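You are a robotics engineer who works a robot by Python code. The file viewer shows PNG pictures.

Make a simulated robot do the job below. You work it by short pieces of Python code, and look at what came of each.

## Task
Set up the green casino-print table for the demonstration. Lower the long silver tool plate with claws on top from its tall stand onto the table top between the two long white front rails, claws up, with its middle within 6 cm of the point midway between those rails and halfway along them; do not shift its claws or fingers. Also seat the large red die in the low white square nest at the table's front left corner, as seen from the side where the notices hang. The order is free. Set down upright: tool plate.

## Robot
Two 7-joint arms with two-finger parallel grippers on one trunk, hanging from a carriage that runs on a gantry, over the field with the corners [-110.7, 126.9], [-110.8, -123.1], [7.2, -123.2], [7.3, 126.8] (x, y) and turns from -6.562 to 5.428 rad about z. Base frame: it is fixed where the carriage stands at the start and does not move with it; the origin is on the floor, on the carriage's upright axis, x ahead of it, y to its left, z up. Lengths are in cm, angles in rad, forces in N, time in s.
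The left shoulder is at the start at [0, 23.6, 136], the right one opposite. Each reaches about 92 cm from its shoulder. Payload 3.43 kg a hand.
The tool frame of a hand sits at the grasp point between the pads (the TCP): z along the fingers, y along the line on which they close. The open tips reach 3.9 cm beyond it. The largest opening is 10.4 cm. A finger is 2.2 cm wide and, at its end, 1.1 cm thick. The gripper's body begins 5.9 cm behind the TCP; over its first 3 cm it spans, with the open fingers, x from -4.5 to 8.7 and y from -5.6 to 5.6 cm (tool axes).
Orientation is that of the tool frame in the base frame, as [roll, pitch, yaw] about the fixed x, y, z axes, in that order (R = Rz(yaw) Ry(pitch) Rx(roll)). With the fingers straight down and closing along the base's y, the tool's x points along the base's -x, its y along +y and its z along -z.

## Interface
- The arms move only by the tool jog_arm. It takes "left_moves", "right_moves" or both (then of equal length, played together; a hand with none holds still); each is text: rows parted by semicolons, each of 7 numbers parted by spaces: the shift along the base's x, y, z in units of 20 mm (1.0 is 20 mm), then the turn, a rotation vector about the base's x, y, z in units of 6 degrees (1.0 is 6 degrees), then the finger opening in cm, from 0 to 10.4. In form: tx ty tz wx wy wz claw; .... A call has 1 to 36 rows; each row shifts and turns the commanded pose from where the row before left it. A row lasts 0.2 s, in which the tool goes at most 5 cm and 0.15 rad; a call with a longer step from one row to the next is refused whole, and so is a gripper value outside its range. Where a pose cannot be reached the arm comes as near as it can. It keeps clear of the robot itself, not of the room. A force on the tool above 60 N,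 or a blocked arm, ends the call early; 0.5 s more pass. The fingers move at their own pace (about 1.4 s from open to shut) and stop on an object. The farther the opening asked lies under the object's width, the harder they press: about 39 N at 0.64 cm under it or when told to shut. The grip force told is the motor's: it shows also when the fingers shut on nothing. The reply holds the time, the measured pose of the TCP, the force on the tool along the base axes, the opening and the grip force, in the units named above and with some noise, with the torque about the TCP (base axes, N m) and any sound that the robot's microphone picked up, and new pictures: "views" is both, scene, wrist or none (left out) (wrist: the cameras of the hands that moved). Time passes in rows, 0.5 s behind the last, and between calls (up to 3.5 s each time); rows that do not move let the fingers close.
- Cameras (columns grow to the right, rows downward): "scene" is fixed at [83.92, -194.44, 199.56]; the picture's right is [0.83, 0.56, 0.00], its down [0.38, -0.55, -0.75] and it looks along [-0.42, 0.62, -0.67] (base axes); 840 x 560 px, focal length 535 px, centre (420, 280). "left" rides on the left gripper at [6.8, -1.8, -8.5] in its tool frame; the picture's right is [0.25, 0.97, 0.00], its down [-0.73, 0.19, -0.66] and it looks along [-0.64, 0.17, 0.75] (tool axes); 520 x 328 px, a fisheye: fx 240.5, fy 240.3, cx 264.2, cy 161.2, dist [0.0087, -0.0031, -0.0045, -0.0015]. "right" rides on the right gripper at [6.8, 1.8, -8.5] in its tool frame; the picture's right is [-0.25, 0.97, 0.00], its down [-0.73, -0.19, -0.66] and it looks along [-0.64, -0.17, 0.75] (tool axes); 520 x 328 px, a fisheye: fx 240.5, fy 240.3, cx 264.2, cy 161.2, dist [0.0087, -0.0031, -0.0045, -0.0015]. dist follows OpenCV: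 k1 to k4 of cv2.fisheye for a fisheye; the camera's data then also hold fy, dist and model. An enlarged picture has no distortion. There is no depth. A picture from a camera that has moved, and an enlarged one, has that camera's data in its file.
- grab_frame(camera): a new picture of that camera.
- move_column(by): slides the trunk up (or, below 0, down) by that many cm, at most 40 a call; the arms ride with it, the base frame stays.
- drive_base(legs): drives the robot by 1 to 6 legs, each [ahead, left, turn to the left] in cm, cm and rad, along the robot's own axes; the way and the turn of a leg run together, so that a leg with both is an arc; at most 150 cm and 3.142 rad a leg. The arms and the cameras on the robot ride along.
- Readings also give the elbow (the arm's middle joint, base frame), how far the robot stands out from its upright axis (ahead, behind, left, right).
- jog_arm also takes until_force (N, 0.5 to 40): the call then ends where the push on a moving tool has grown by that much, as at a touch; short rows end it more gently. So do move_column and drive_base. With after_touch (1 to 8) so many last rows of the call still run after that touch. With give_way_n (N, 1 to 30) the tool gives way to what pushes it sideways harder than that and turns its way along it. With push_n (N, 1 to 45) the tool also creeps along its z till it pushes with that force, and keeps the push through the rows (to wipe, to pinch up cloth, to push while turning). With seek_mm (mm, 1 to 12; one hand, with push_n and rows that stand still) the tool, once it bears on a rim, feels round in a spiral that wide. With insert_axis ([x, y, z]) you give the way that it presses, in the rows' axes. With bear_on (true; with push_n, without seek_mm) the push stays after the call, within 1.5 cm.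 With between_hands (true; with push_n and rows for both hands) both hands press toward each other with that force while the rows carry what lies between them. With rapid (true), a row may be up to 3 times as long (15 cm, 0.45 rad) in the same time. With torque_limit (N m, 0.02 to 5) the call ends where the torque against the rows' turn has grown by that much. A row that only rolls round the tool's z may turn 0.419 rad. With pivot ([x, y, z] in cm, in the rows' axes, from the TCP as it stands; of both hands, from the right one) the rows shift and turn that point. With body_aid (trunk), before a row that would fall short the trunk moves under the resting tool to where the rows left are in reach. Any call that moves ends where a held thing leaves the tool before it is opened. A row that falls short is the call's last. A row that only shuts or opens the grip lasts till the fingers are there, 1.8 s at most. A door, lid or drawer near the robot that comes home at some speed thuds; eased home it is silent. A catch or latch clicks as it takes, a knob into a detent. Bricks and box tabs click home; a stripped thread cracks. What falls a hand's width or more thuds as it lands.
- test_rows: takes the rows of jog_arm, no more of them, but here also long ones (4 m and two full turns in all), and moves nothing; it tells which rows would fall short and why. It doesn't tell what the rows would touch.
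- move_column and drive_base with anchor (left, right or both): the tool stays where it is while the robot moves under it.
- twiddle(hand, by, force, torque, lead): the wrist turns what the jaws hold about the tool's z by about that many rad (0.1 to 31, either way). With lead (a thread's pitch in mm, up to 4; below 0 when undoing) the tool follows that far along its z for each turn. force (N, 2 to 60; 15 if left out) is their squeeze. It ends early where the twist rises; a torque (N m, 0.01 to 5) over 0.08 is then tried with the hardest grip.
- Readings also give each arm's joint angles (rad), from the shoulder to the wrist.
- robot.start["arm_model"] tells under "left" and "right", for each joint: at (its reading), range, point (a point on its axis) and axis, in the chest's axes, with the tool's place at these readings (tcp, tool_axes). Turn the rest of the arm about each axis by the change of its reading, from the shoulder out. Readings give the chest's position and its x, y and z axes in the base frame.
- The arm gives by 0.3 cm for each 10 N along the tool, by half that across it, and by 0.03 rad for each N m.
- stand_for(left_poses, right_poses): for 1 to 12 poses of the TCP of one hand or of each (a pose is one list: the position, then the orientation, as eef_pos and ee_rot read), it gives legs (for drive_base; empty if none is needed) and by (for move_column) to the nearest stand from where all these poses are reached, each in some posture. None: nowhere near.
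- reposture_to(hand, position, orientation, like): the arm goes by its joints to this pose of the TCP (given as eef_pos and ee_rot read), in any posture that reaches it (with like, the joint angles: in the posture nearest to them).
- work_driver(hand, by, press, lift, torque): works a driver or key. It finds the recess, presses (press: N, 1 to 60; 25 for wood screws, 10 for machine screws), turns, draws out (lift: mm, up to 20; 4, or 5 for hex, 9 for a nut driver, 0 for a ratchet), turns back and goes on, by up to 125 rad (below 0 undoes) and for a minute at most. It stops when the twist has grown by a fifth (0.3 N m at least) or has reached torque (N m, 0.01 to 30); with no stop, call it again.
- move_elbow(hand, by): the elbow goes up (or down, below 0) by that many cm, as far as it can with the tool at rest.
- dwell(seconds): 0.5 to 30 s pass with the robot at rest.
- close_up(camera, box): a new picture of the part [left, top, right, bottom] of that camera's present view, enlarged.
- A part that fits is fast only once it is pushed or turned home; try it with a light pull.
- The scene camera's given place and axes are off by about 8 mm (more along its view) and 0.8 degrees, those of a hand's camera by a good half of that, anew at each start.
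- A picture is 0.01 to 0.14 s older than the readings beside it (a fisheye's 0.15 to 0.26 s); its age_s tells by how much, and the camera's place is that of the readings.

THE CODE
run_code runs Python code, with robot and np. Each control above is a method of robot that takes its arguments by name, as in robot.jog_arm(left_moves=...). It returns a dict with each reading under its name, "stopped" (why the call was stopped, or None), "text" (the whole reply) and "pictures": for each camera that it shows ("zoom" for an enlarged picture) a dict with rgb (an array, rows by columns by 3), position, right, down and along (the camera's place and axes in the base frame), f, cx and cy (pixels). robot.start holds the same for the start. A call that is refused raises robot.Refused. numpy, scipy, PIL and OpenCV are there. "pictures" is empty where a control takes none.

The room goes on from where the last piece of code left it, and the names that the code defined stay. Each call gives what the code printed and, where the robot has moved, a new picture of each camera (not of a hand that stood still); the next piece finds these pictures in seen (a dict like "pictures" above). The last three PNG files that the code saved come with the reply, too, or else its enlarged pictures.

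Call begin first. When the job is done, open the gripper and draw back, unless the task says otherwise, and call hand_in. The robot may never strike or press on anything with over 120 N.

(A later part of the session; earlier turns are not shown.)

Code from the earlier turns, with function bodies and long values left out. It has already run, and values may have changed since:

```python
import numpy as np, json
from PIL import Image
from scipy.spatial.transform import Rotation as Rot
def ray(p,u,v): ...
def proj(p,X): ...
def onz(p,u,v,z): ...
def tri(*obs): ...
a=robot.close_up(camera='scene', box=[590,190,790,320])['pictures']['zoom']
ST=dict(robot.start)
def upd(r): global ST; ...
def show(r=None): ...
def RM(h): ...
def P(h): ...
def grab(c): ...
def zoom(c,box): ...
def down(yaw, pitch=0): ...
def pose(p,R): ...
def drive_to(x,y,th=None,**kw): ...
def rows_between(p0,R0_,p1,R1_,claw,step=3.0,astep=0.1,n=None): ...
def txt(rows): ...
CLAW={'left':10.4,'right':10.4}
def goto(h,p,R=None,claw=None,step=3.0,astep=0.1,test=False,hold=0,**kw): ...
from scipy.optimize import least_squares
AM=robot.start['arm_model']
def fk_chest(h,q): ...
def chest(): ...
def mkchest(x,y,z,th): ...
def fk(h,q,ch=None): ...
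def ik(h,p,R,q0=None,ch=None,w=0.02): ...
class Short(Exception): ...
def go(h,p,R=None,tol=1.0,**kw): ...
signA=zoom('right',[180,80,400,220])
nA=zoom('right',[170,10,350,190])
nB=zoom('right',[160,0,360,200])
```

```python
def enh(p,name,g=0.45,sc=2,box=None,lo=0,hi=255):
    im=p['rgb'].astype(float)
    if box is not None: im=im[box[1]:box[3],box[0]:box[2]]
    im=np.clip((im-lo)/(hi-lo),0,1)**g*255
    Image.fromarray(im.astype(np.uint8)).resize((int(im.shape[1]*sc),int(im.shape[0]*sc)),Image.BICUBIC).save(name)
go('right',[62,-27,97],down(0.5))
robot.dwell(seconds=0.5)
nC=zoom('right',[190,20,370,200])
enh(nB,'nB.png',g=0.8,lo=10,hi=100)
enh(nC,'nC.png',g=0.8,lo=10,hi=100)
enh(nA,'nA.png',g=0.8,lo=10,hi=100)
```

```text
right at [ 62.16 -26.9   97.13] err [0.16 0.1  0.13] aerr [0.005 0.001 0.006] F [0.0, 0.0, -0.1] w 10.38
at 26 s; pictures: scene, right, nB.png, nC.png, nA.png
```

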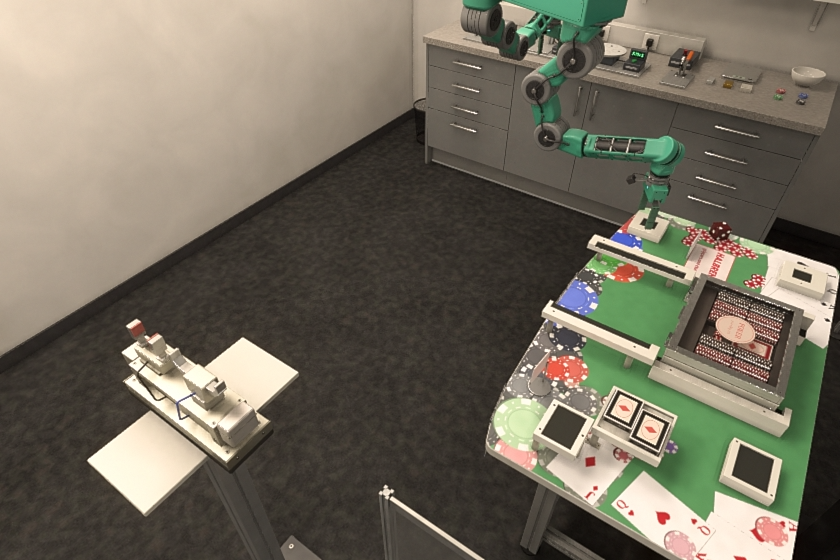

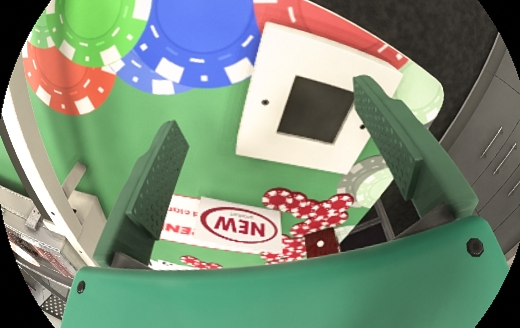

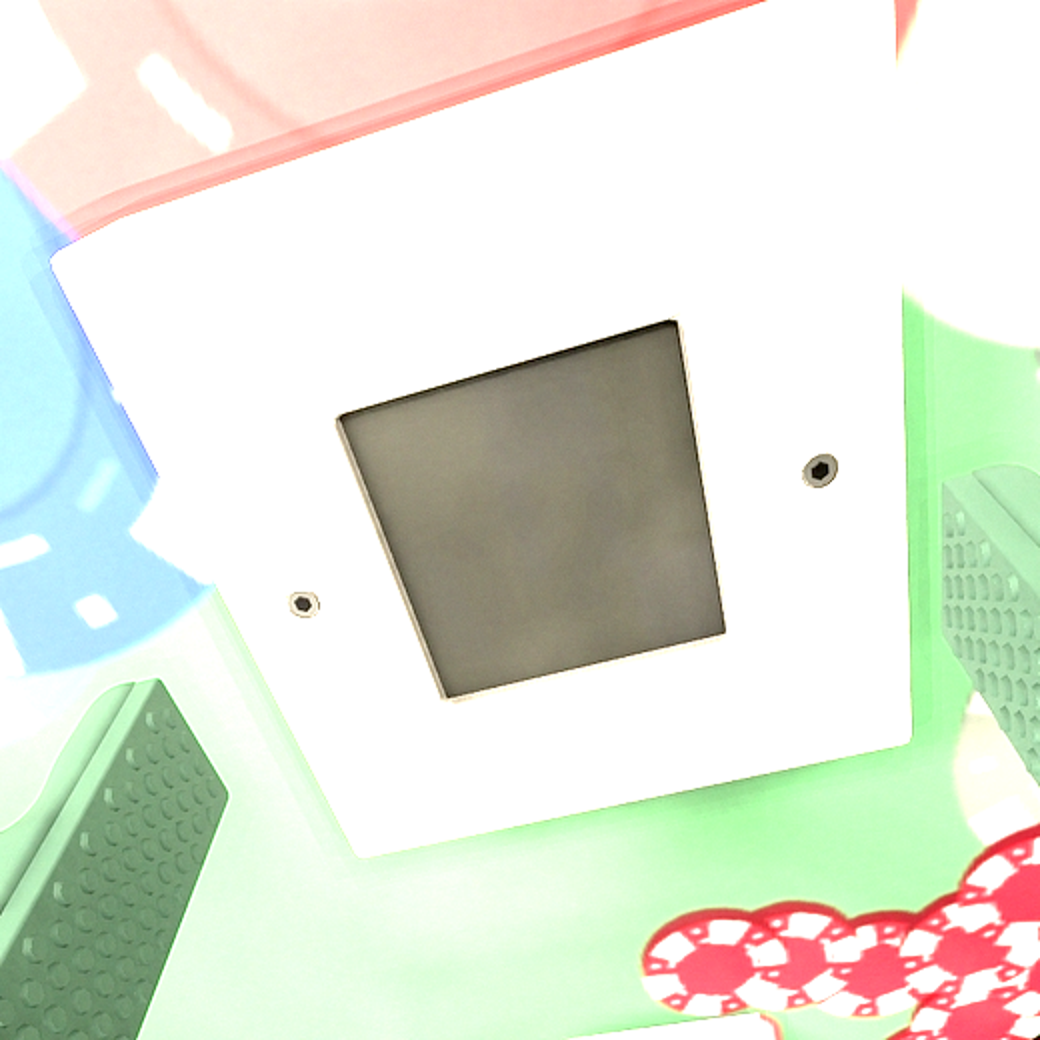

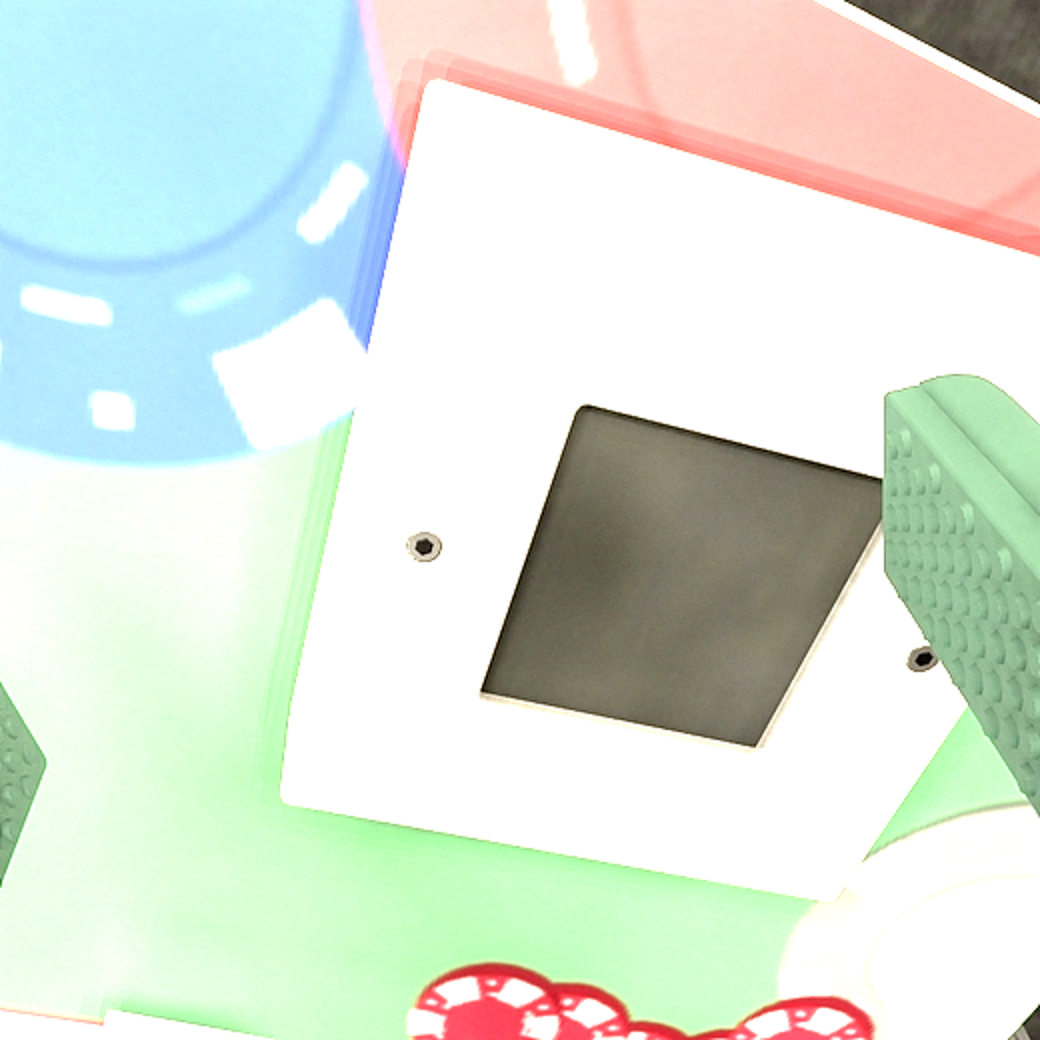

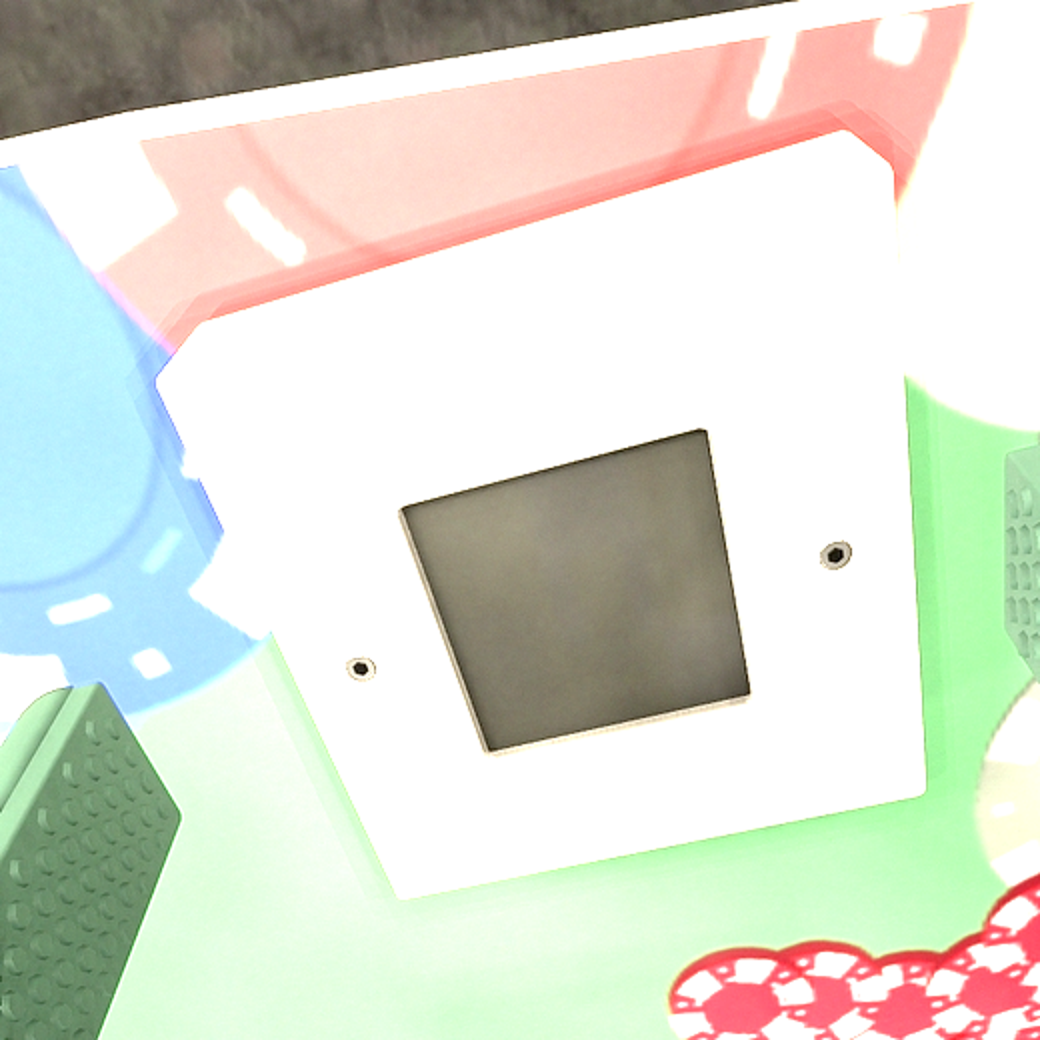

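```python
print('screw-',tri((nA,180.3,334),(nB,151.7,302),(nC,212,273.3)))
print('screw+',tri((nA,417.7,277.3),(nB,409.8,235.2),(nC,461.5,329.5)))
print('floor ++',tri((nA,374.7,347),(nB,362.5,316),(nC,378,373)))
print('floor +-',tri((nA,244.5,375.2),(nB,224,348),(nC,241,345.3)))
print('sign top',tri((signA,113,290),(seen['right'],197,247)),tri((signA,291,267),(seen['right'],283,260)))
print('sign bottom',tri((signA,123,229),(seen['right'],201,197)),tri((signA,277,206),(seen['right'],280,208)))
print('sign top vs scene',tri((signA,291,267),(a,473,173)))
go('right',[62,-22,106],down(0.5))
go('right',[79,-16,104],down(0.66))
robot.dwell(seconds=0.5)
dA=zoom('right',[190,30,350,190])
```

```text
screw- (array([ 63.19, -26.38,  89.59]), [0.07, 0.02, 0.09])
screw+ (array([ 63.17, -17.94,  89.52]), [0.05, 0.05, 0.08])
floor ++ (array([ 65.65, -19.69,  89.26]), [0.05, 0.04, 0.07])
floor +- (array([ 65.67, -24.72,  89.27]), [0.07, 0.04, 0.09])
sign top (array([ 77.2 , -29.75,  94.55]), [0.0, 0.0]) (array([ 78.5 , -20.42,  94.07]), [0.06, 0.06])
sign bottom (array([ 78.18, -30.39,  87.28]), [0.11, 0.11]) (array([ 79.87, -20.11,  85.73]), [0.11, 0.11])
sign top vs scene (array([ 80.18, -20.25,  92.03]), [0.03, 0.03])
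right at [ 61.97 -22.01 105.71] err [-0.03 -0.01 -0.29] aerr [ 0.001 -0.002 -0.006] F [0.5, 0.5, 0.4] w 10.38
right at [ 79.05 -15.84 104.25] err [0.05 0.16 0.25] aerr [-0.003 -0.001  0.004] F [-0.5, -0.1, 0.0] w 10.38
at 30 s; pictures: scene, right, 046_zoom.png
```

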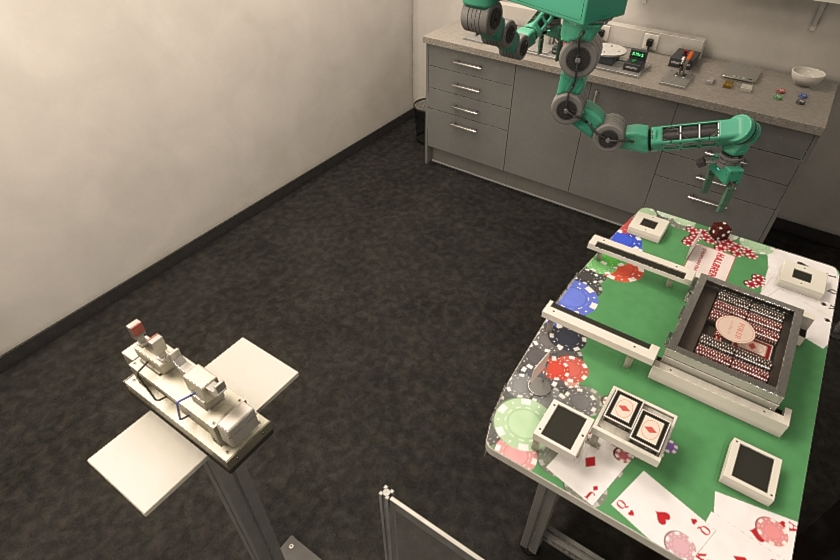

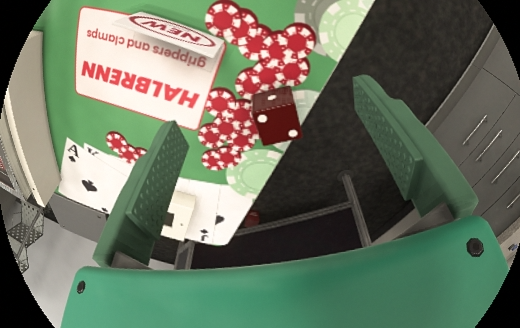

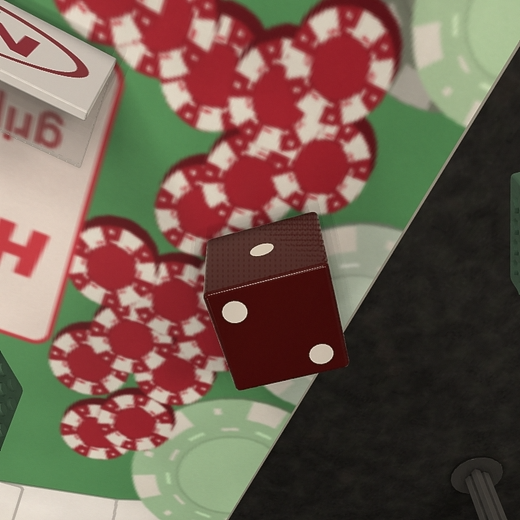

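```python
def look(h,X,half=70):
    robot.dwell(seconds=0.5)
    p=grab(h); u,v=proj(p,X)
    u=int(np.clip(u,half,520-half)); v=int(np.clip(v,half,328-half))
    r=robot.close_up(camera=h,box=[u-half,v-half,u+half,v+half]); z=r['pictures']['zoom']
    return z
DIE=np.array([85,-11.8,88.6])
go('right',[83,-8,101],down(-0.6))
dB=look('right',DIE,60)
go('right',[85,-15,101],down(1.35))
dC=look('right',DIE,60)
go('right',[83.5,-13,99],down(0.66))
dD=look('right',DIE,65)
```

```text
right at [ 82.12  -9.23 101.45] err [-0.88 -1.23  0.45] aerr [0.001 0.003 0.189] F [-0.1, 0.3, -0.4] w 10.38
time_s: 33.7
left_eef_pos: [-13.13, 52.15, 113.79]
left_ee_rot: [-3.14, 0.0, -1.917]
left_contact_force: [0.0, -1.0, 0.9]
left_torque: [-0.04, 0.0, 0.02]
left_gripper_width: 10.4
left_grip_force: 0.0
left_joint angles: [0.312, 0.932, -0.059, 1.084, 2.108, 2.562, 1.796]
left_elbow: [-14.08, 15.82, 124.1]
right_eef_pos: [82.12, -9.23, 101.45]
right_ee_rot: [-3.141, -0.003, 2.731]
right_contact_force: [-0.1, 0.3, -0.4]
right_torque: [0.05, -0.01, 0.0]
right_gripper_width: 10.38
right_grip_force: 0.0
right_joint angles: [0.887, 0.436, 0.173, 1.248, 2.26, 2.363, 3.005]
right_elbow: [47.1, -21.21, 115.75]
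right hand out of reach, approached as far as the arm can: row 12 (row 12: joint 7 at its end (1 is at the shoulder); short by 0.7 cm and 0.087 rad)
right joints allow a turn about the tool's z of: [0.0, -6.109]
trunk travel left (down, up): [-43.6, 20.4]
robot x, y, heading: [6.61, -19.76, 1.225]
stands out: [66.6, 10.0, 49.8, 72.5]
chest position: [6.88, -19.92, 141.56]
chest axes: [[0.3402, 0.9404, -0.0002], [-0.9404, 0.3402, 0.0], [0.0001, 0.0002, 1.0]]
Traceback (most recent call last):
  File "code16", line 8, in <module>
    go('right',[83,-8,101],down(-0.6))
    ~~^^^^^^^^^^^^^^^^^^^^^^^^^^^^^^^^
  File "code12", line 6, in go
    print(r['text']); raise Short()
                      ^^^^^^^^^^^^^
Short
at 34 s; pictures: scene, right
```

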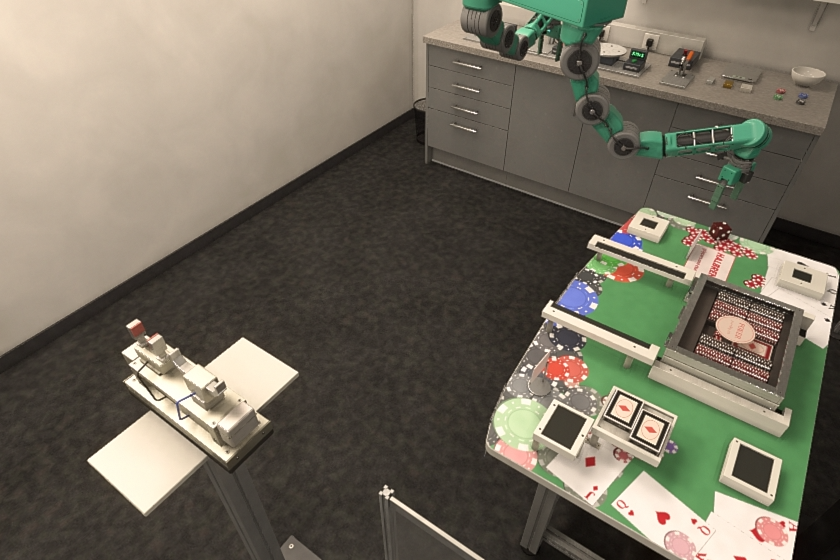

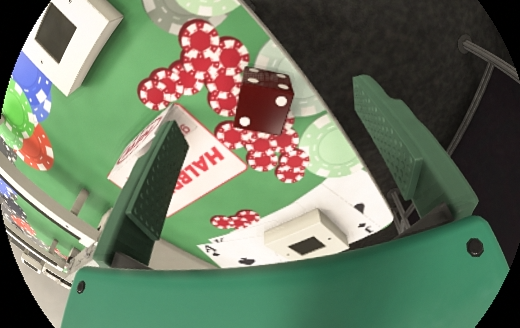

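```python
dB=look('right',DIE,60)
go('right',[83,-14,101],down(0.66))
go('right',[87,-15,101],down(2.2))
dC=look('right',DIE,60)
go('right',[83.5,-13,99],down(0.66))
dD=look('right',DIE,65)
```

```text
right at [ 83.12 -13.9  101.1 ] err [0.12 0.1  0.1 ] aerr [ 0.005  0.005 -0.   ] F [-0.3, -0.2, -0.3] w 10.38
right at [ 87.02 -15.12 100.7 ] err [ 0.02 -0.12 -0.3 ] aerr [ 0.012 -0.002  0.007] F [-0.3, -0.5, 0.4] w 10.38
right at [ 83.39 -13.02  98.83] err [-0.11 -0.02 -0.17] aerr [-0.001  0.002 -0.004] F [1.2, -0.1, -0.2] w 10.38
at 45 s; pictures: scene, right, 052_zoom.png, 057_zoom.png, 061_zoom.png
```

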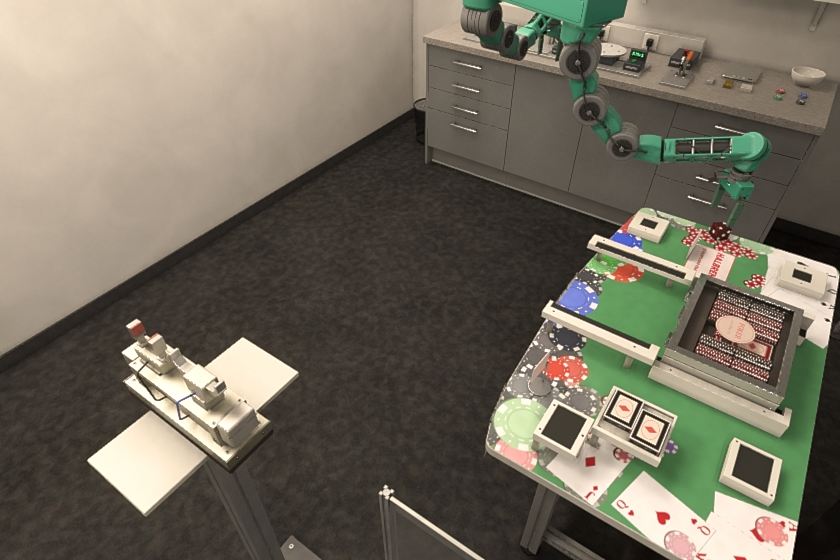

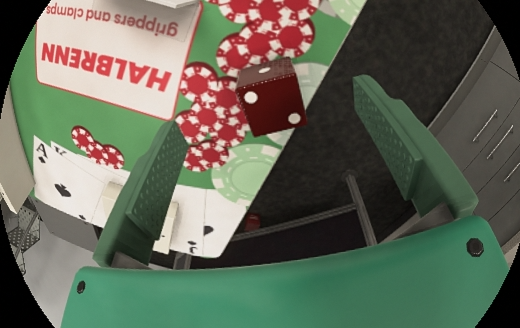

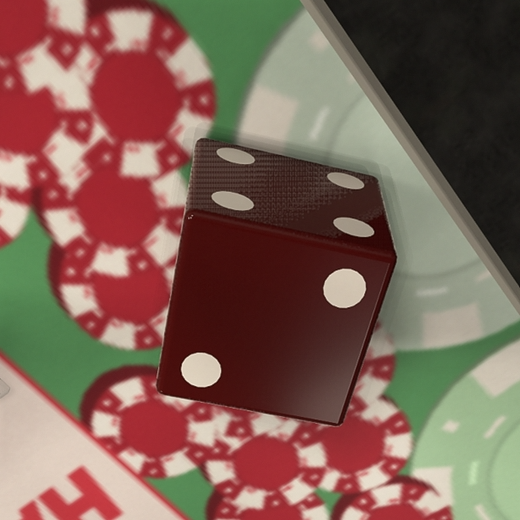

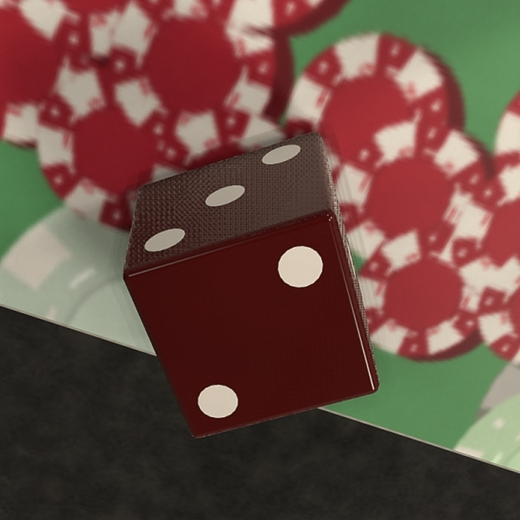

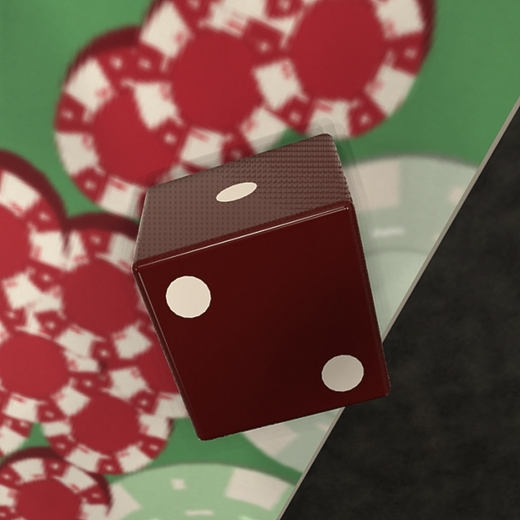

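```python
from scipy import ndimage as ndi
def cent(p,u,v,dark=False,r=30):
    im=p['rgb'].astype(float); g=im[...,1]
    u0,v0=int(u),int(v); y0=max(0,v0-r);x0=max(0,u0-r); sub=g[y0:v0+r,x0:u0+r]
    m=sub>0.65*g[v0,u0]
    lab,_=ndi.label(m); mm=lab==lab[v0-y0,u0-x0]; yy,xx=np.nonzero(mm)
    return xx.mean()+x0+0.5,yy.mean()+y0+0.5
def corr(p,c):
    q=dict(p); B=np.array([p['right'],p['down'],p['along']]).T
    q['position']=np.array(p['position'])+B@c[:3]
    B2=B@Rot.from_rotvec(c[3:6]).as_matrix(); q['right'],q['down'],q['along']=B2.T
    return q
# (pic, pixel, die coords as (a*half + b*pip))
def D(a,b): return (np.array(a,float),np.array(b,float))
tm=D([0,0,1],[-1,-1,0]);tp=D([0,0,1],[1,1,0]);p1=D([-1,0,0],[0,0,0])
ob=[(dA,(234.5,311.5),tm),(dA,(321,354),tp),(dA,(262,249.5),p1),
(dB,(201,370),tm),(dB,(344,288),tp),(dB,(236,156),D([0,1,0],[-1,0,-1])),(dB,(345,181),D([0,1,0],[1,0,-1])),(dB,(232,201),D([0,1,0],[-1,0,1])),(dB,(354,227),D([0,1,0],[1,0,1])),
(dC,(300,266.5),tm),(dC,(217.5,401),tp),(dC,(281,154.5),D([0,-1,0],[-1,0,-1])),(dC,(225,195.5),D([0,-1,0],[0,0,0])),(dC,(165,240),D([0,-1,0],[1,0,1])),
(dD,(188.5,297),tm),(dD,(342.5,373),tp),(dD,(236.5,192),p1)]
ob=[(p,cent(p,*uv),dd) for p,uv,dd in ob]
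nob=[(nA,(180.3,334),0),(nB,(151.7,302),0),(nC,(212,273.3),0),(nA,(417.7,277.3),1),(nB,(409.8,235.2),1),(nC,(461.5,329.5),1)]
views=[dA,dB,dC,dD,nA,nB,nC]; vi={id(v):i for i,v in enumerate(views)}
def res(x):
    c=x[:6]; dx=x[6:12]; N=x[12:18].reshape(2,3); dv=x[18:].reshape(-1,6)
    vs=[corr(corr(v,c),dv[i]) for i,v in enumerate(views)]
    out=[]; Rz=Rot.from_euler('z',dx[3])
    for p,uv,(aa,bb) in ob:
        X=dx[:3]+Rz.apply(aa*dx[4]+bb*dx[5]); out+=list((proj(vs[vi[id(p)]],X)-uv)/0.7)
    for p,uv,k in nob: out+=list((proj(vs[vi[id(p)]],N[k])-uv)/0.7)
    out+=list(c[:3]/0.3)+list(c[3:]/0.006)+list((dv[:,:3]/0.07).ravel())+list((dv[:,3:]/0.001).ravel())
    return np.array(out)
x0=np.r_[np.zeros(6),85,-11.8,88.6,.66,2.4,1.4,63.2,-26.4,89.5,63.2,-18,89.5,np.zeros(6*len(views))]
s=least_squares(res,x0); x=s.x; cov=np.linalg.inv(s.jac.T@s.jac); sd=np.sqrt(np.diag(cov))
print('cam',x[:6],sd[:6]);print('die',x[6:12],sd[6:12]);print('nest',x[12:18],sd[12:18]);print(2*s.cost,len(s.fun)-len(x)); print(x[18:].reshape(-1,6))
CR=x[:6].copy()
vs=[corr(corr(v,CR),x[18:].reshape(-1,6)[i]) for i,v in enumerate(views)]
zt=x[8]+x[10]
for uv in [(133,267),(355,204),(390,396),(200,442)]: print('top corner',onz(vs[3],*uv,zt))
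zs=(x[14]+x[17])/2
for uv in [(163,207),(343,155),(368,322),(220,357)]: print('rim outer',onz(vs[5],*uv,zs))
for uv in [(169,208),(339,160),(362.5,316),(224,348)]: print('dark',onz(vs[5],*uv,zs-0.1),onz(vs[5],*uv,zs-0.3))
for uv in [(79,191),(446,83),(463,396),(199,450)]: print('outer',onz(vs[4],*uv,zs))
```

```text
cam [-0.133  0.026  0.025 -0.002  0.006  0.002] [0.093 0.244 0.259 0.003 0.004 0.005]
die [ 85.018 -11.655  88.602   0.686   2.381   1.379] [0.049 0.049 0.482 0.006 0.043 0.025]
nest [ 63.221 -26.383  89.67   63.164 -17.996  89.674] [0.141 0.076 0.39  0.149 0.111 0.397]
9.179647558785739 34
[[ 0.033  0.049 -0.011 -0.     0.     0.   ]
 [-0.019 -0.069  0.03   0.     0.    -0.   ]
 [-0.005  0.015 -0.014 -0.    -0.     0.   ]
 [-0.054  0.002 -0.006  0.    -0.     0.   ]
 [ 0.016  0.05  -0.001 -0.     0.    -0.   ]
 [-0.005  0.024  0.031 -0.    -0.     0.   ]
 [ 0.027 -0.071 -0.027  0.     0.    -0.   ]]
top corner [ 84.644 -14.882  90.983]
top corner [ 81.731 -11.268  90.983]
top corner [85.323 -8.427 90.983]
top corner [ 88.218 -12.009  90.983]
rim outer [ 60.542 -24.864  89.672]
rim outer [ 60.513 -19.602  89.672]
rim outer [ 65.761 -19.581  89.672]
rim outer [ 65.825 -24.892  89.672]
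dark [ 60.636 -24.733  89.572] [ 60.685 -24.786  89.372]
dark [ 60.631 -19.721  89.572] [ 60.681 -19.707  89.372]
dark [ 65.546 -19.725  89.572] [ 65.661 -19.712  89.372]
dark [ 65.562 -24.663  89.572] [ 65.676 -24.715  89.372]
outer [ 57.849 -27.572  89.672]
outer [ 57.805 -16.77   89.672]
outer [ 68.547 -16.732  89.672]
outer [ 68.635 -27.6    89.672]
at 45 s; pictures: none, as the robot has not moved
```

```python
go('right',[85.0,-11.65,97],down(0.68),claw=7.5,hold=2)
go('right',[85.0,-11.65,91.7],down(0.68),step=1.0,until_force=6)
go('right',[85.0,-11.65,91.7],down(0.68),step=1.0)
dE=look('right',DIE,90)
show()
```

```text
right at [ 85.13 -11.66  97.09] err [ 0.13 -0.01  0.09] aerr [ 0.     0.004 -0.002] F [0.4, -0.1, -0.3] w 7.49
right at [ 84.97 -11.74  91.78] err [-0.03 -0.09  0.08] aerr [-0.002  0.005 -0.   ] F [0.7, 0.0, -0.1] w 7.49
right at [ 85.02 -11.71  91.66] err [ 0.02 -0.06 -0.04] aerr [ 0.005 -0.001 -0.   ] F [0.2, 0.7, -0.5] w 7.49
left [-13.12  52.17 113.8 ] [-3.14   0.    -1.917] F [-0.1, 0.6, 0.2] T [-0.03, 0.03, 0.02] w 10.4 g 0.1 q [0.312, 0.932, -0.059, 1.084, 2.11, 2.562, 1.798] el [-14.42, 15.72, 124.56]
right [ 85.02 -11.71  91.66] [ 3.139  0.004 -2.462] F [0.2, 0.7, -0.5] T [0.03, -0.03, -0.01] w 7.49 g 0.1 q [0.942, 0.527, 0.082, 0.97, 2.524, 1.918, 2.126] el [48.56, -22.63, 116.28]
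base [6.61, -19.76, 1.225] trunk [-42.9, 21.1] chest [6.88, -19.91, 141.58] stopped None t 49.3
at 50 s; pictures: scene, right, 068_zoom.png
```

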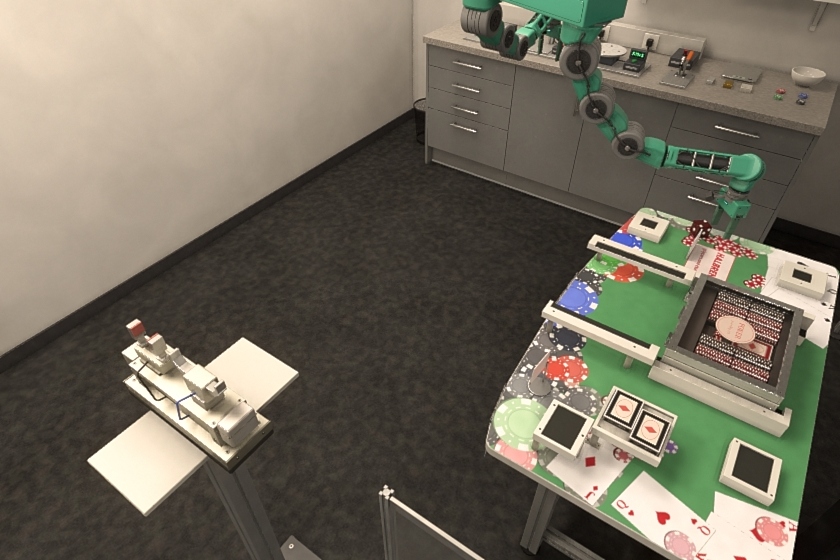

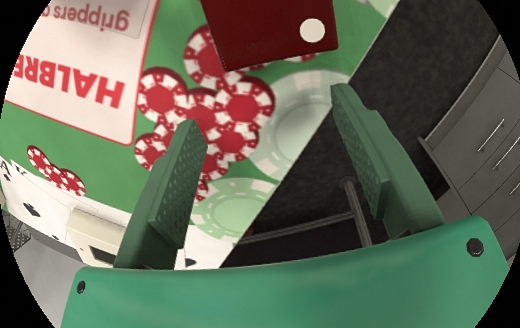

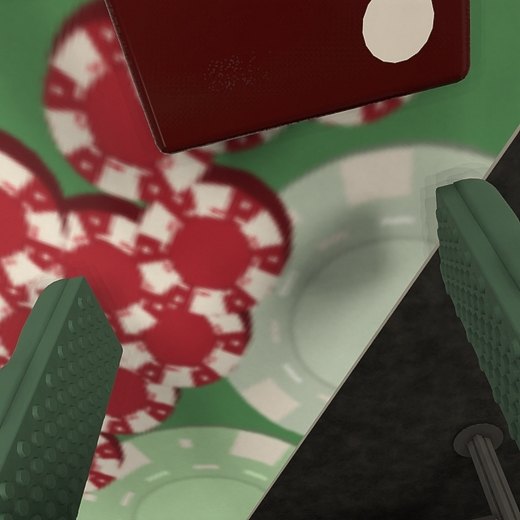

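```python
print(onz(corr(dE,CR),165,155,90.98),onz(corr(dE,CR),470,80,90.98))
sa=zoom('scene',[640,190,760,290])
go('right',[85.0,-11.65,101],down(0.68),step=2.0)
go('right',[78.5,-16.5,101],down(0.68),step=2.0)
DIE=np.array([80.3,-15.3,88.6])
dF=look('right',DIE,65)
```

```text
[ 82.254 -14.754  90.98 ] [ 79.465 -11.126  90.98 ]
right at [ 84.86 -11.64 101.14] err [-0.14  0.01  0.14] aerr [ 0.005 -0.006 -0.003] F [-0.3, -0.9, 0.0] w 7.49
right at [ 78.6  -16.41 100.73] err [ 0.1   0.09 -0.27] aerr [-0.001  0.     0.008] F [0.2, 1.1, 0.3] w 7.49
at 53 s; pictures: scene, right, 070_zoom.png, 075_zoom.png
```

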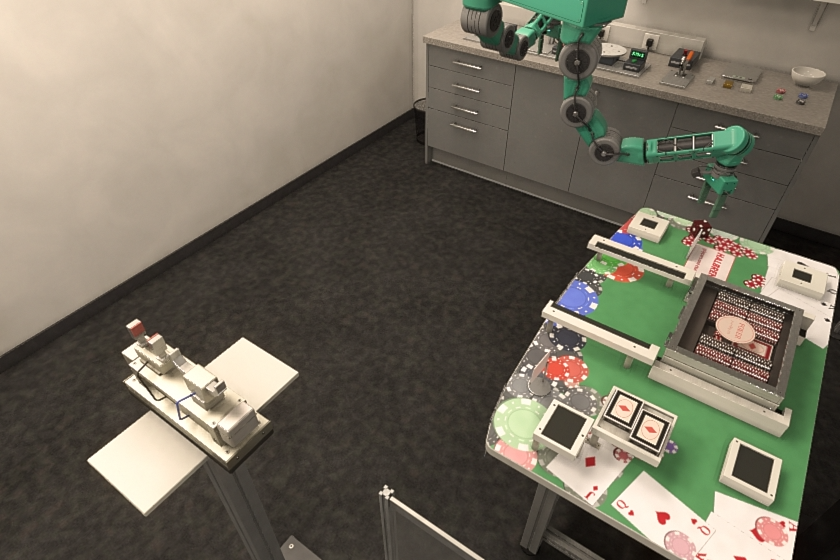

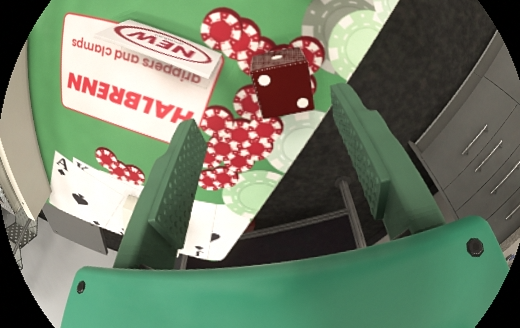

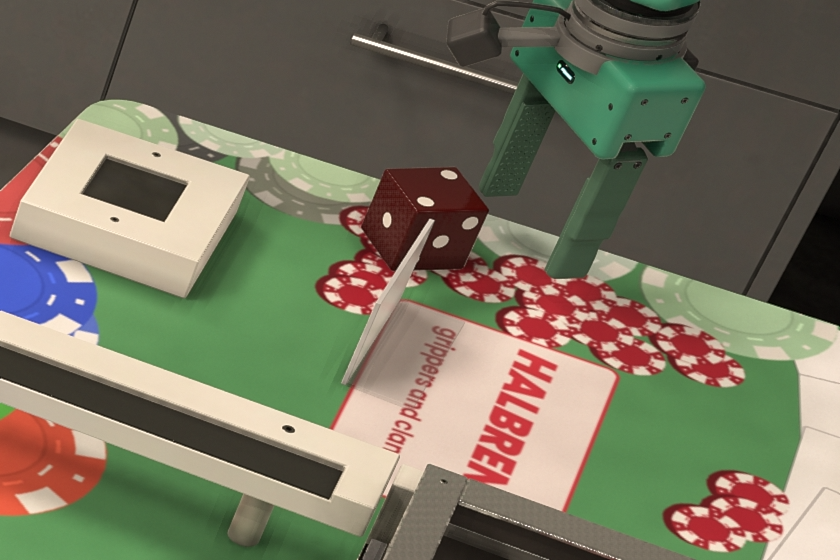

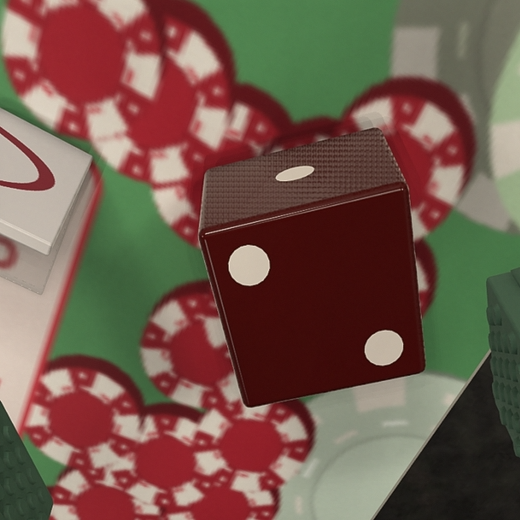

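```python
def fit_die(obs,zc=88.6,x0=(79,-14.4,0.68)):
    obs=[(corr(p,CR),cent(p,*uv),dd) for p,uv,dd in obs]
    def f(x):
        Rz=Rot.from_euler('z',x[2])
        return np.concatenate([proj(p,np.r_[x[:2],zc]+Rz.apply(aa*2.381+bb*1.379))-uv for p,uv,(aa,bb) in obs])
    s=least_squares(f,x0); return s.x,s.fun
print(fit_die([(dF,(249,265),tm),(dF,(384,348),tp),(dF,(295,174),p1)]))
cF=corr(dF,CR);cA=corr(dA,CR);cS=corr(signA,CR)
print('sign top corner',tri((cF,51,252),(cA,93,117),(cS,291,267)))
print('sign bottom corner',tri((cF,92,156),(cA,114,61),(cS,277,206)))
print('sign foot corner',tri((cF,42,294),(cA,82,167)))
```

```text
(array([ 79.182, -14.273,   0.661]), array([ 0.203,  0.015, -0.315, -0.412,  0.094,  0.308]))
sign top corner (array([ 79.63, -20.27,  92.81]), [0.1, 0.1, 0.02])
sign bottom corner (array([ 79.62, -20.34,  86.53]), [0.05, 0.12, 0.17])
sign foot corner (array([ 82.97, -20.45,  88.25]), [0.03, 0.03])
at 53 s; pictures: none, as the robot has not moved
```

```python
go('right',[79.18,-14.27,101],down(2.232))
dG=look('right',[79.18,-14.27,88.6],70)
go('right',[79.18,-14.27,96.5],down(2.232),step=2)
dH=look('right',[79.18,-14.27,88.6],80)
```

```text
right at [ 79.21 -14.36 101.29] err [ 0.03 -0.09  0.29] aerr [-0.001 -0.007 -0.003] F [0.2, -0.2, -0.2] w 7.49
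right at [ 79.34 -14.2   96.4 ] err [ 0.16  0.07 -0.1 ] aerr [-0.004 -0.003  0.004] F [0.0, -0.3, 0.1] w 7.49
at 59 s; pictures: scene, right, 080_zoom.png, 084_zoom.png
```

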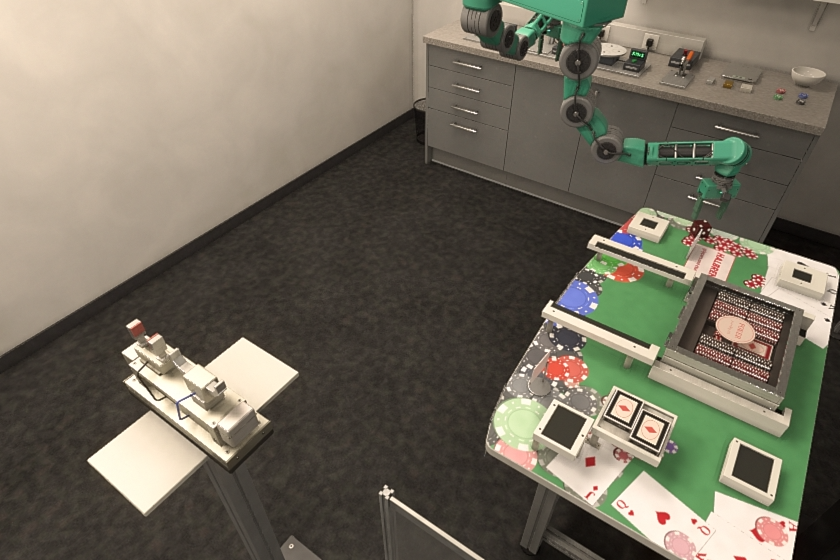

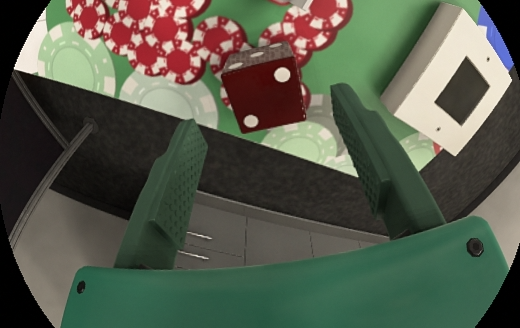

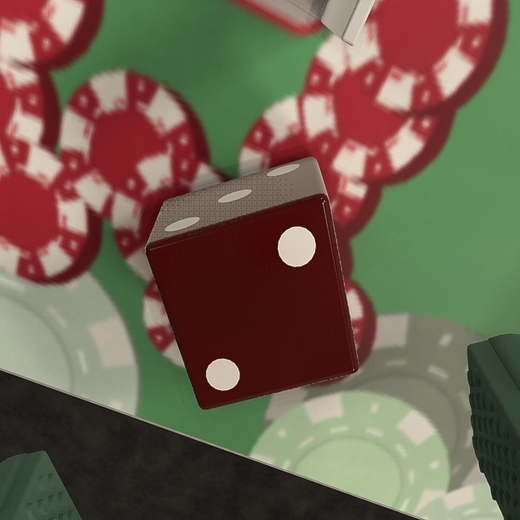

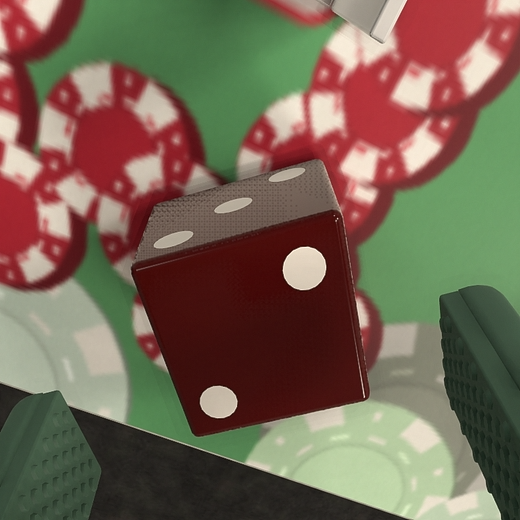

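```python
c3=D([0,-1,0],[0,0,0])
print(fit_die([(dG,(296,247),tm),(dG,(223,374),tp),(dG,(235,196),c3)]))
print(fit_die([(dH,(304,268),tm),(dH,(218,402),tp),(dH,(233,205),c3)]))
go('right',[79.18,-14.27,91.7],down(2.232),step=1,until_force=6)
dI=look('right',[79.18,-14.27,88.6],90)
```

```text
(array([ 79.296, -14.26 ,   0.663]), array([ 0.025, -0.082, -0.057,  0.154,  0.028, -0.039]))
(array([ 79.254, -14.247,   0.663]), array([-0.379,  0.115,  0.191, -0.709,  0.233,  0.398]))
right at [ 79.08 -14.25  91.77] err [-0.1   0.02  0.07] aerr [ 0.004 -0.    -0.005] F [-0.4, -0.9, -0.6] w 7.49
at 62 s; pictures: scene, right, 089_zoom.png
```

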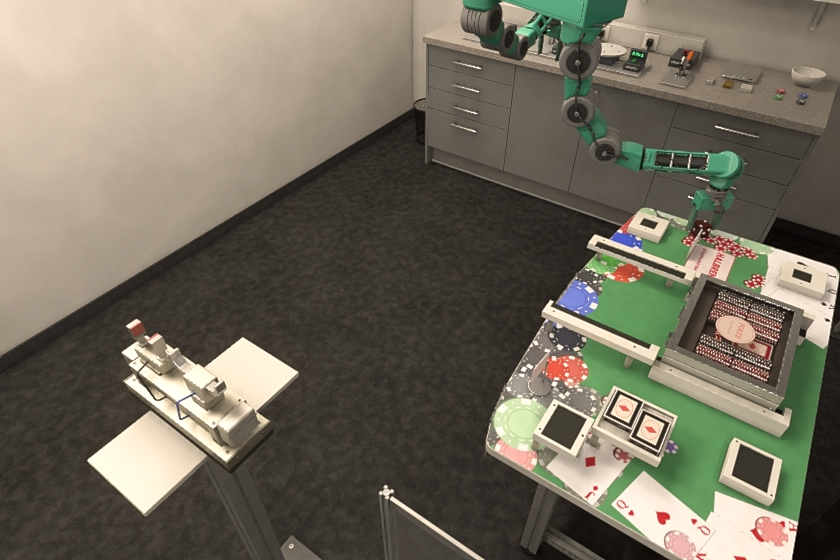

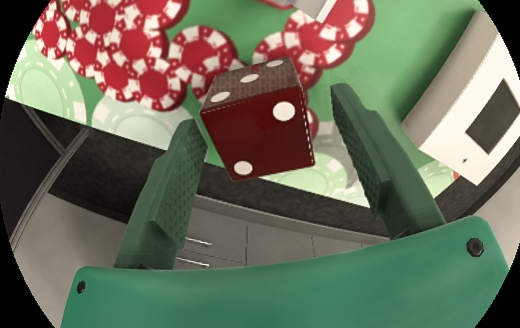

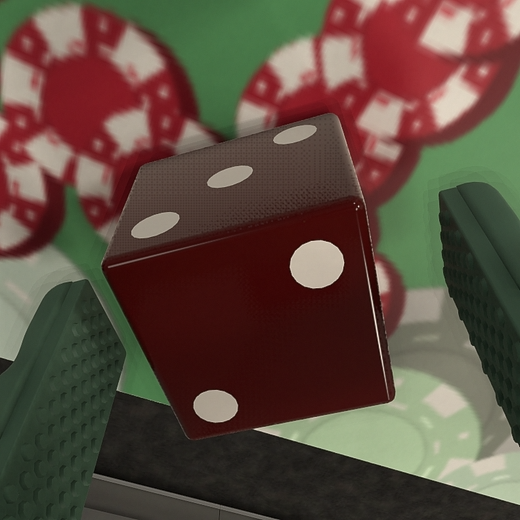

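```python
def grip(h,w,n=2):
    CLAW[h]=w
    r=upd(robot.jog_arm(**{h+'_moves':txt([np.r_[np.zeros(6),w]]*n)}))
    print(h,'w',ST[h+'_gripper_width'],'g',ST[h+'_grip_force'],'F',ST[h+'_contact_force'],'T',ST[h+'_torque'],r['stopped']); return r
grip('right',5.2)
grip('right',4.1,3)
zg=np.mean([upd(robot.dwell(seconds=0.5))['right_eef_pos'] for _ in range(3)],axis=0); print('grasp at',zg)
dJ=look('right',[79.18,-14.27,88.6],90)
go('right',[79.18,-14.27,94],down(2.232),step=0.7)
go('right',[78.5,-13.5,101.5],down(2.232),step=1.5)
show()
```

```text
right w 5.21 g 0.0 F [-0.7, 0.3, 0.4] T [-0.02, -0.03, -0.06] None
right w 4.66 g 32.8 F [-0.1, 0.1, 0.1] T [0.04, -0.04, -0.01] None
grasp at [ 79.08 -14.25  91.78]
right at [ 79.07 -14.37  93.96] err [-0.11 -0.1  -0.04] aerr [-0.001  0.008  0.004] F [0.1, -0.6, -0.6] w 4.66
right at [ 78.58 -13.38 101.42] err [ 0.08  0.12 -0.08] aerr [-0.001  0.003  0.004] F [0.1, -0.5, -2.1] w 4.66
left [-13.13  52.17 113.8 ] [-3.14   0.    -1.917] F [-0.8, -0.5, -0.4] T [0.0, 0.01, 0.03] w 10.4 g 0.1 q [0.312, 0.932, -0.059, 1.084, 2.11, 2.562, 1.798] el [-14.42, 15.72, 124.56]
right [ 78.58 -13.38 101.42] [ 3.139  0.001 -0.906] F [0.1, -0.5, -2.1] T [-0.02, -0.01, 0.02] w 4.66 g 33.4 q [0.937, 0.113, 0.539, 1.229, 2.222, 2.414, 0.272] el [42.87, -23.84, 114.92]
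base [6.61, -19.76, 1.225] trunk [-42.9, 21.1] chest [6.87, -19.9, 141.57] stopped None t 69.5
at 70 s; pictures: scene, right, 098_zoom.png
```

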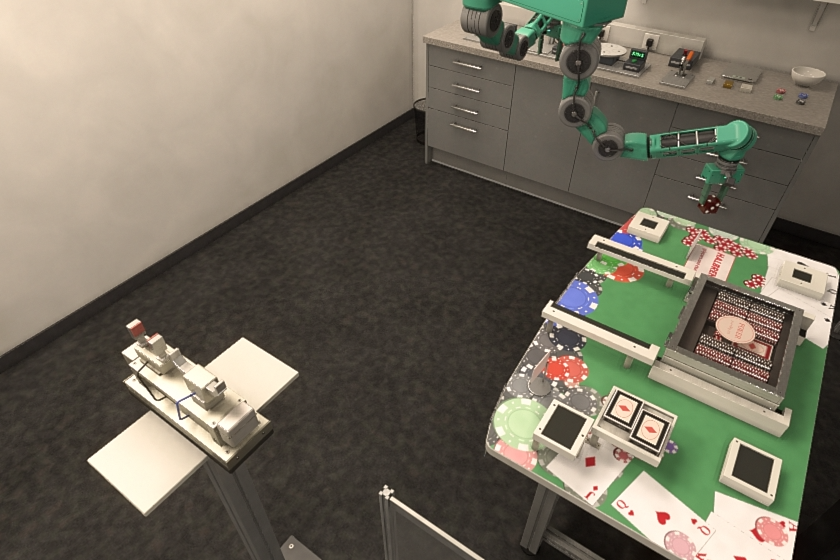

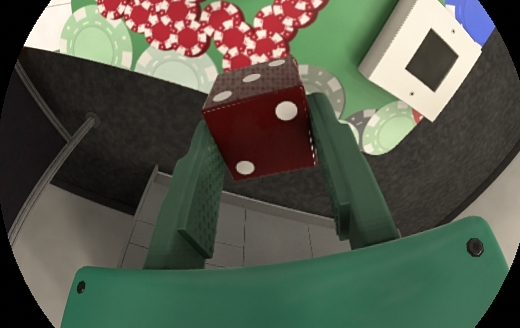

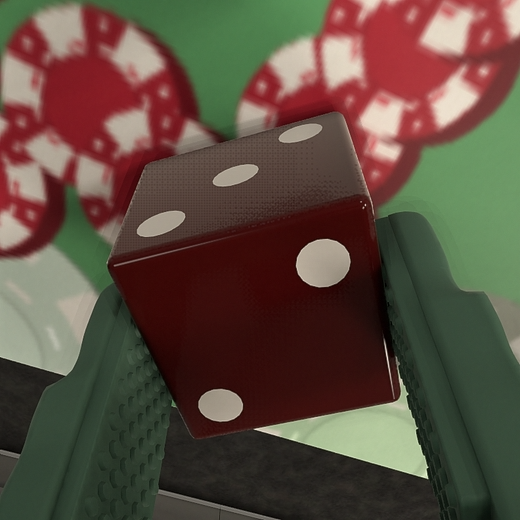

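```python
go('right',[70,-16,101.5],down(1.9),step=2)
go('right',[63.17,-22.22,101],down(1.574),step=2)
go('right',[63.17,-22.22,97.2],down(1.574),step=1)
dK=look('right',[63.17,-23,91],95)
show()
```

```text
right at [ 69.95 -16.16 101.8 ] err [-0.05 -0.16  0.3 ] aerr [-0.001 -0.007 -0.003] F [-0.8, -0.3, -1.4] w 4.66
right at [ 63.25 -22.2  100.8 ] err [ 0.08  0.02 -0.2 ] aerr [-0.001  0.001  0.002] F [-0.4, -0.5, -1.7] w 4.66
right at [ 63.39 -22.14  97.29] err [0.22 0.08 0.09] aerr [-0.001  0.001  0.002] F [0.7, 0.8, -2.0] w 4.66
left [-13.11  52.18 113.8 ] [-3.14   0.    -1.917] F [0.0, 0.8, 0.4] T [-0.03, -0.01, 0.02] w 10.4 g 0.0 q [0.312, 0.932, -0.059, 1.084, 2.11, 2.562, 1.798] el [-14.42, 15.72, 124.56]
right [ 63.39 -22.14  97.29] [ 3.141 -0.001 -1.566] F [0.7, 0.8, -2.0] T [-0.01, 0.02, -0.04] w 4.66 g 33.6 q [1.054, -0.431, 0.478, 1.829, 2.232, 2.4, 0.826] el [26.97, -28.21, 110.96]
base [6.61, -19.76, 1.225] trunk [-42.9, 21.1] chest [6.89, -19.9, 141.58] stopped None t 73.9
at 74 s; pictures: scene, right, 107_zoom.png
```

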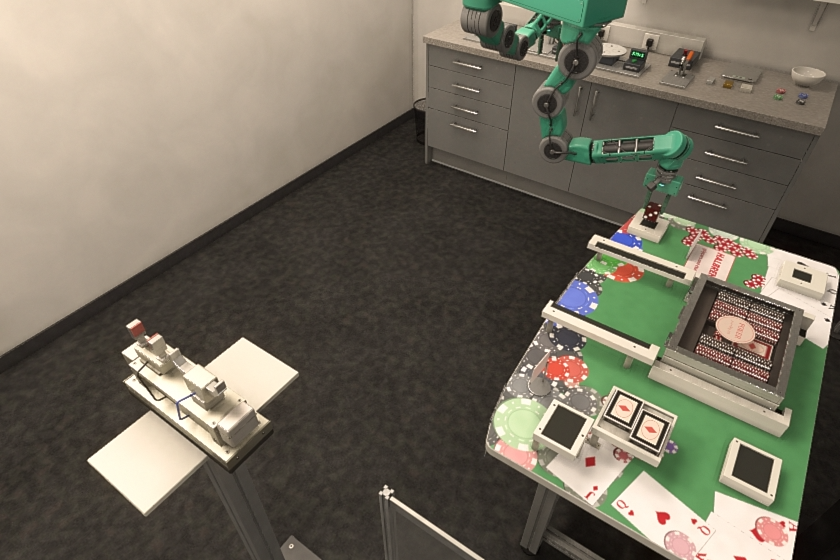

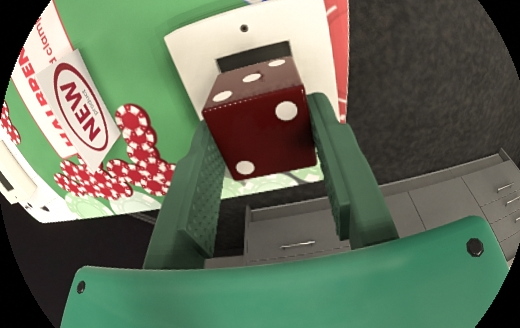

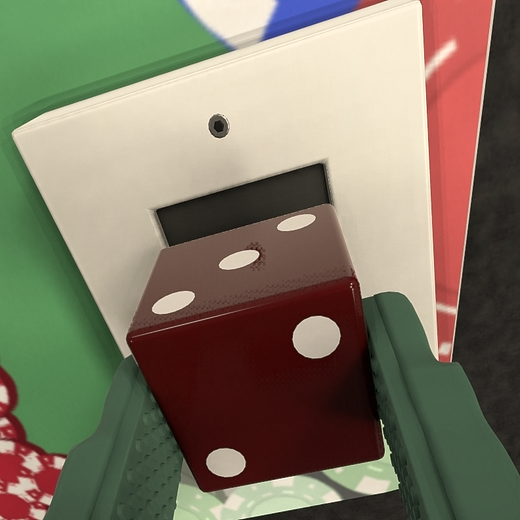

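```python
def fit_die6(p,pts,x0):
    cp=corr(p,CR); obs=[(cent(p,*uv),dd) for uv,dd in pts]
    def f(x):
        Rz=Rot.from_euler('xyz',[x[4],x[5],x[3]])
        return np.concatenate([proj(cp,x[:3]+Rz.apply(aa*2.381+bb*1.379))-uv for uv,(aa,bb) in obs])
    s=least_squares(f,np.r_[x0,0,0]); return s.x,np.abs(s.fun).max()
lo3=D([0,-1,0],[-1,0,-1]);hi3=D([0,-1,0],[1,0,1])
print(fit_die6(dK,[((316,337),tm),((226,462),tp),((296,222),lo3),((238,259),c3),((173,302),hi3)],[63.2,-22.2,94,0]))
cK=corr(dK,CR)
print('screw',onz(cK,218.5,125.7,89.67))
print('rim',onz(cK,148,208,89.67),onz(cK,329,157,89.67))
print('outer',onz(cK,11,133,89.67),onz(cK,421,3,89.67))
```

```text
(array([ 63.338, -22.234,  94.153,   0.011,   0.001,   0.005]), np.float64(0.12109429187216847))
screw [ 63.515 -26.55   89.67 ]
rim [ 66.134 -25.089  89.67 ] [ 60.801 -25.088  89.67 ]
outer [ 68.921 -27.763  89.67 ] [ 58.159 -27.738  89.67 ]
at 74 s; pictures: none, as the robot has not moved
```

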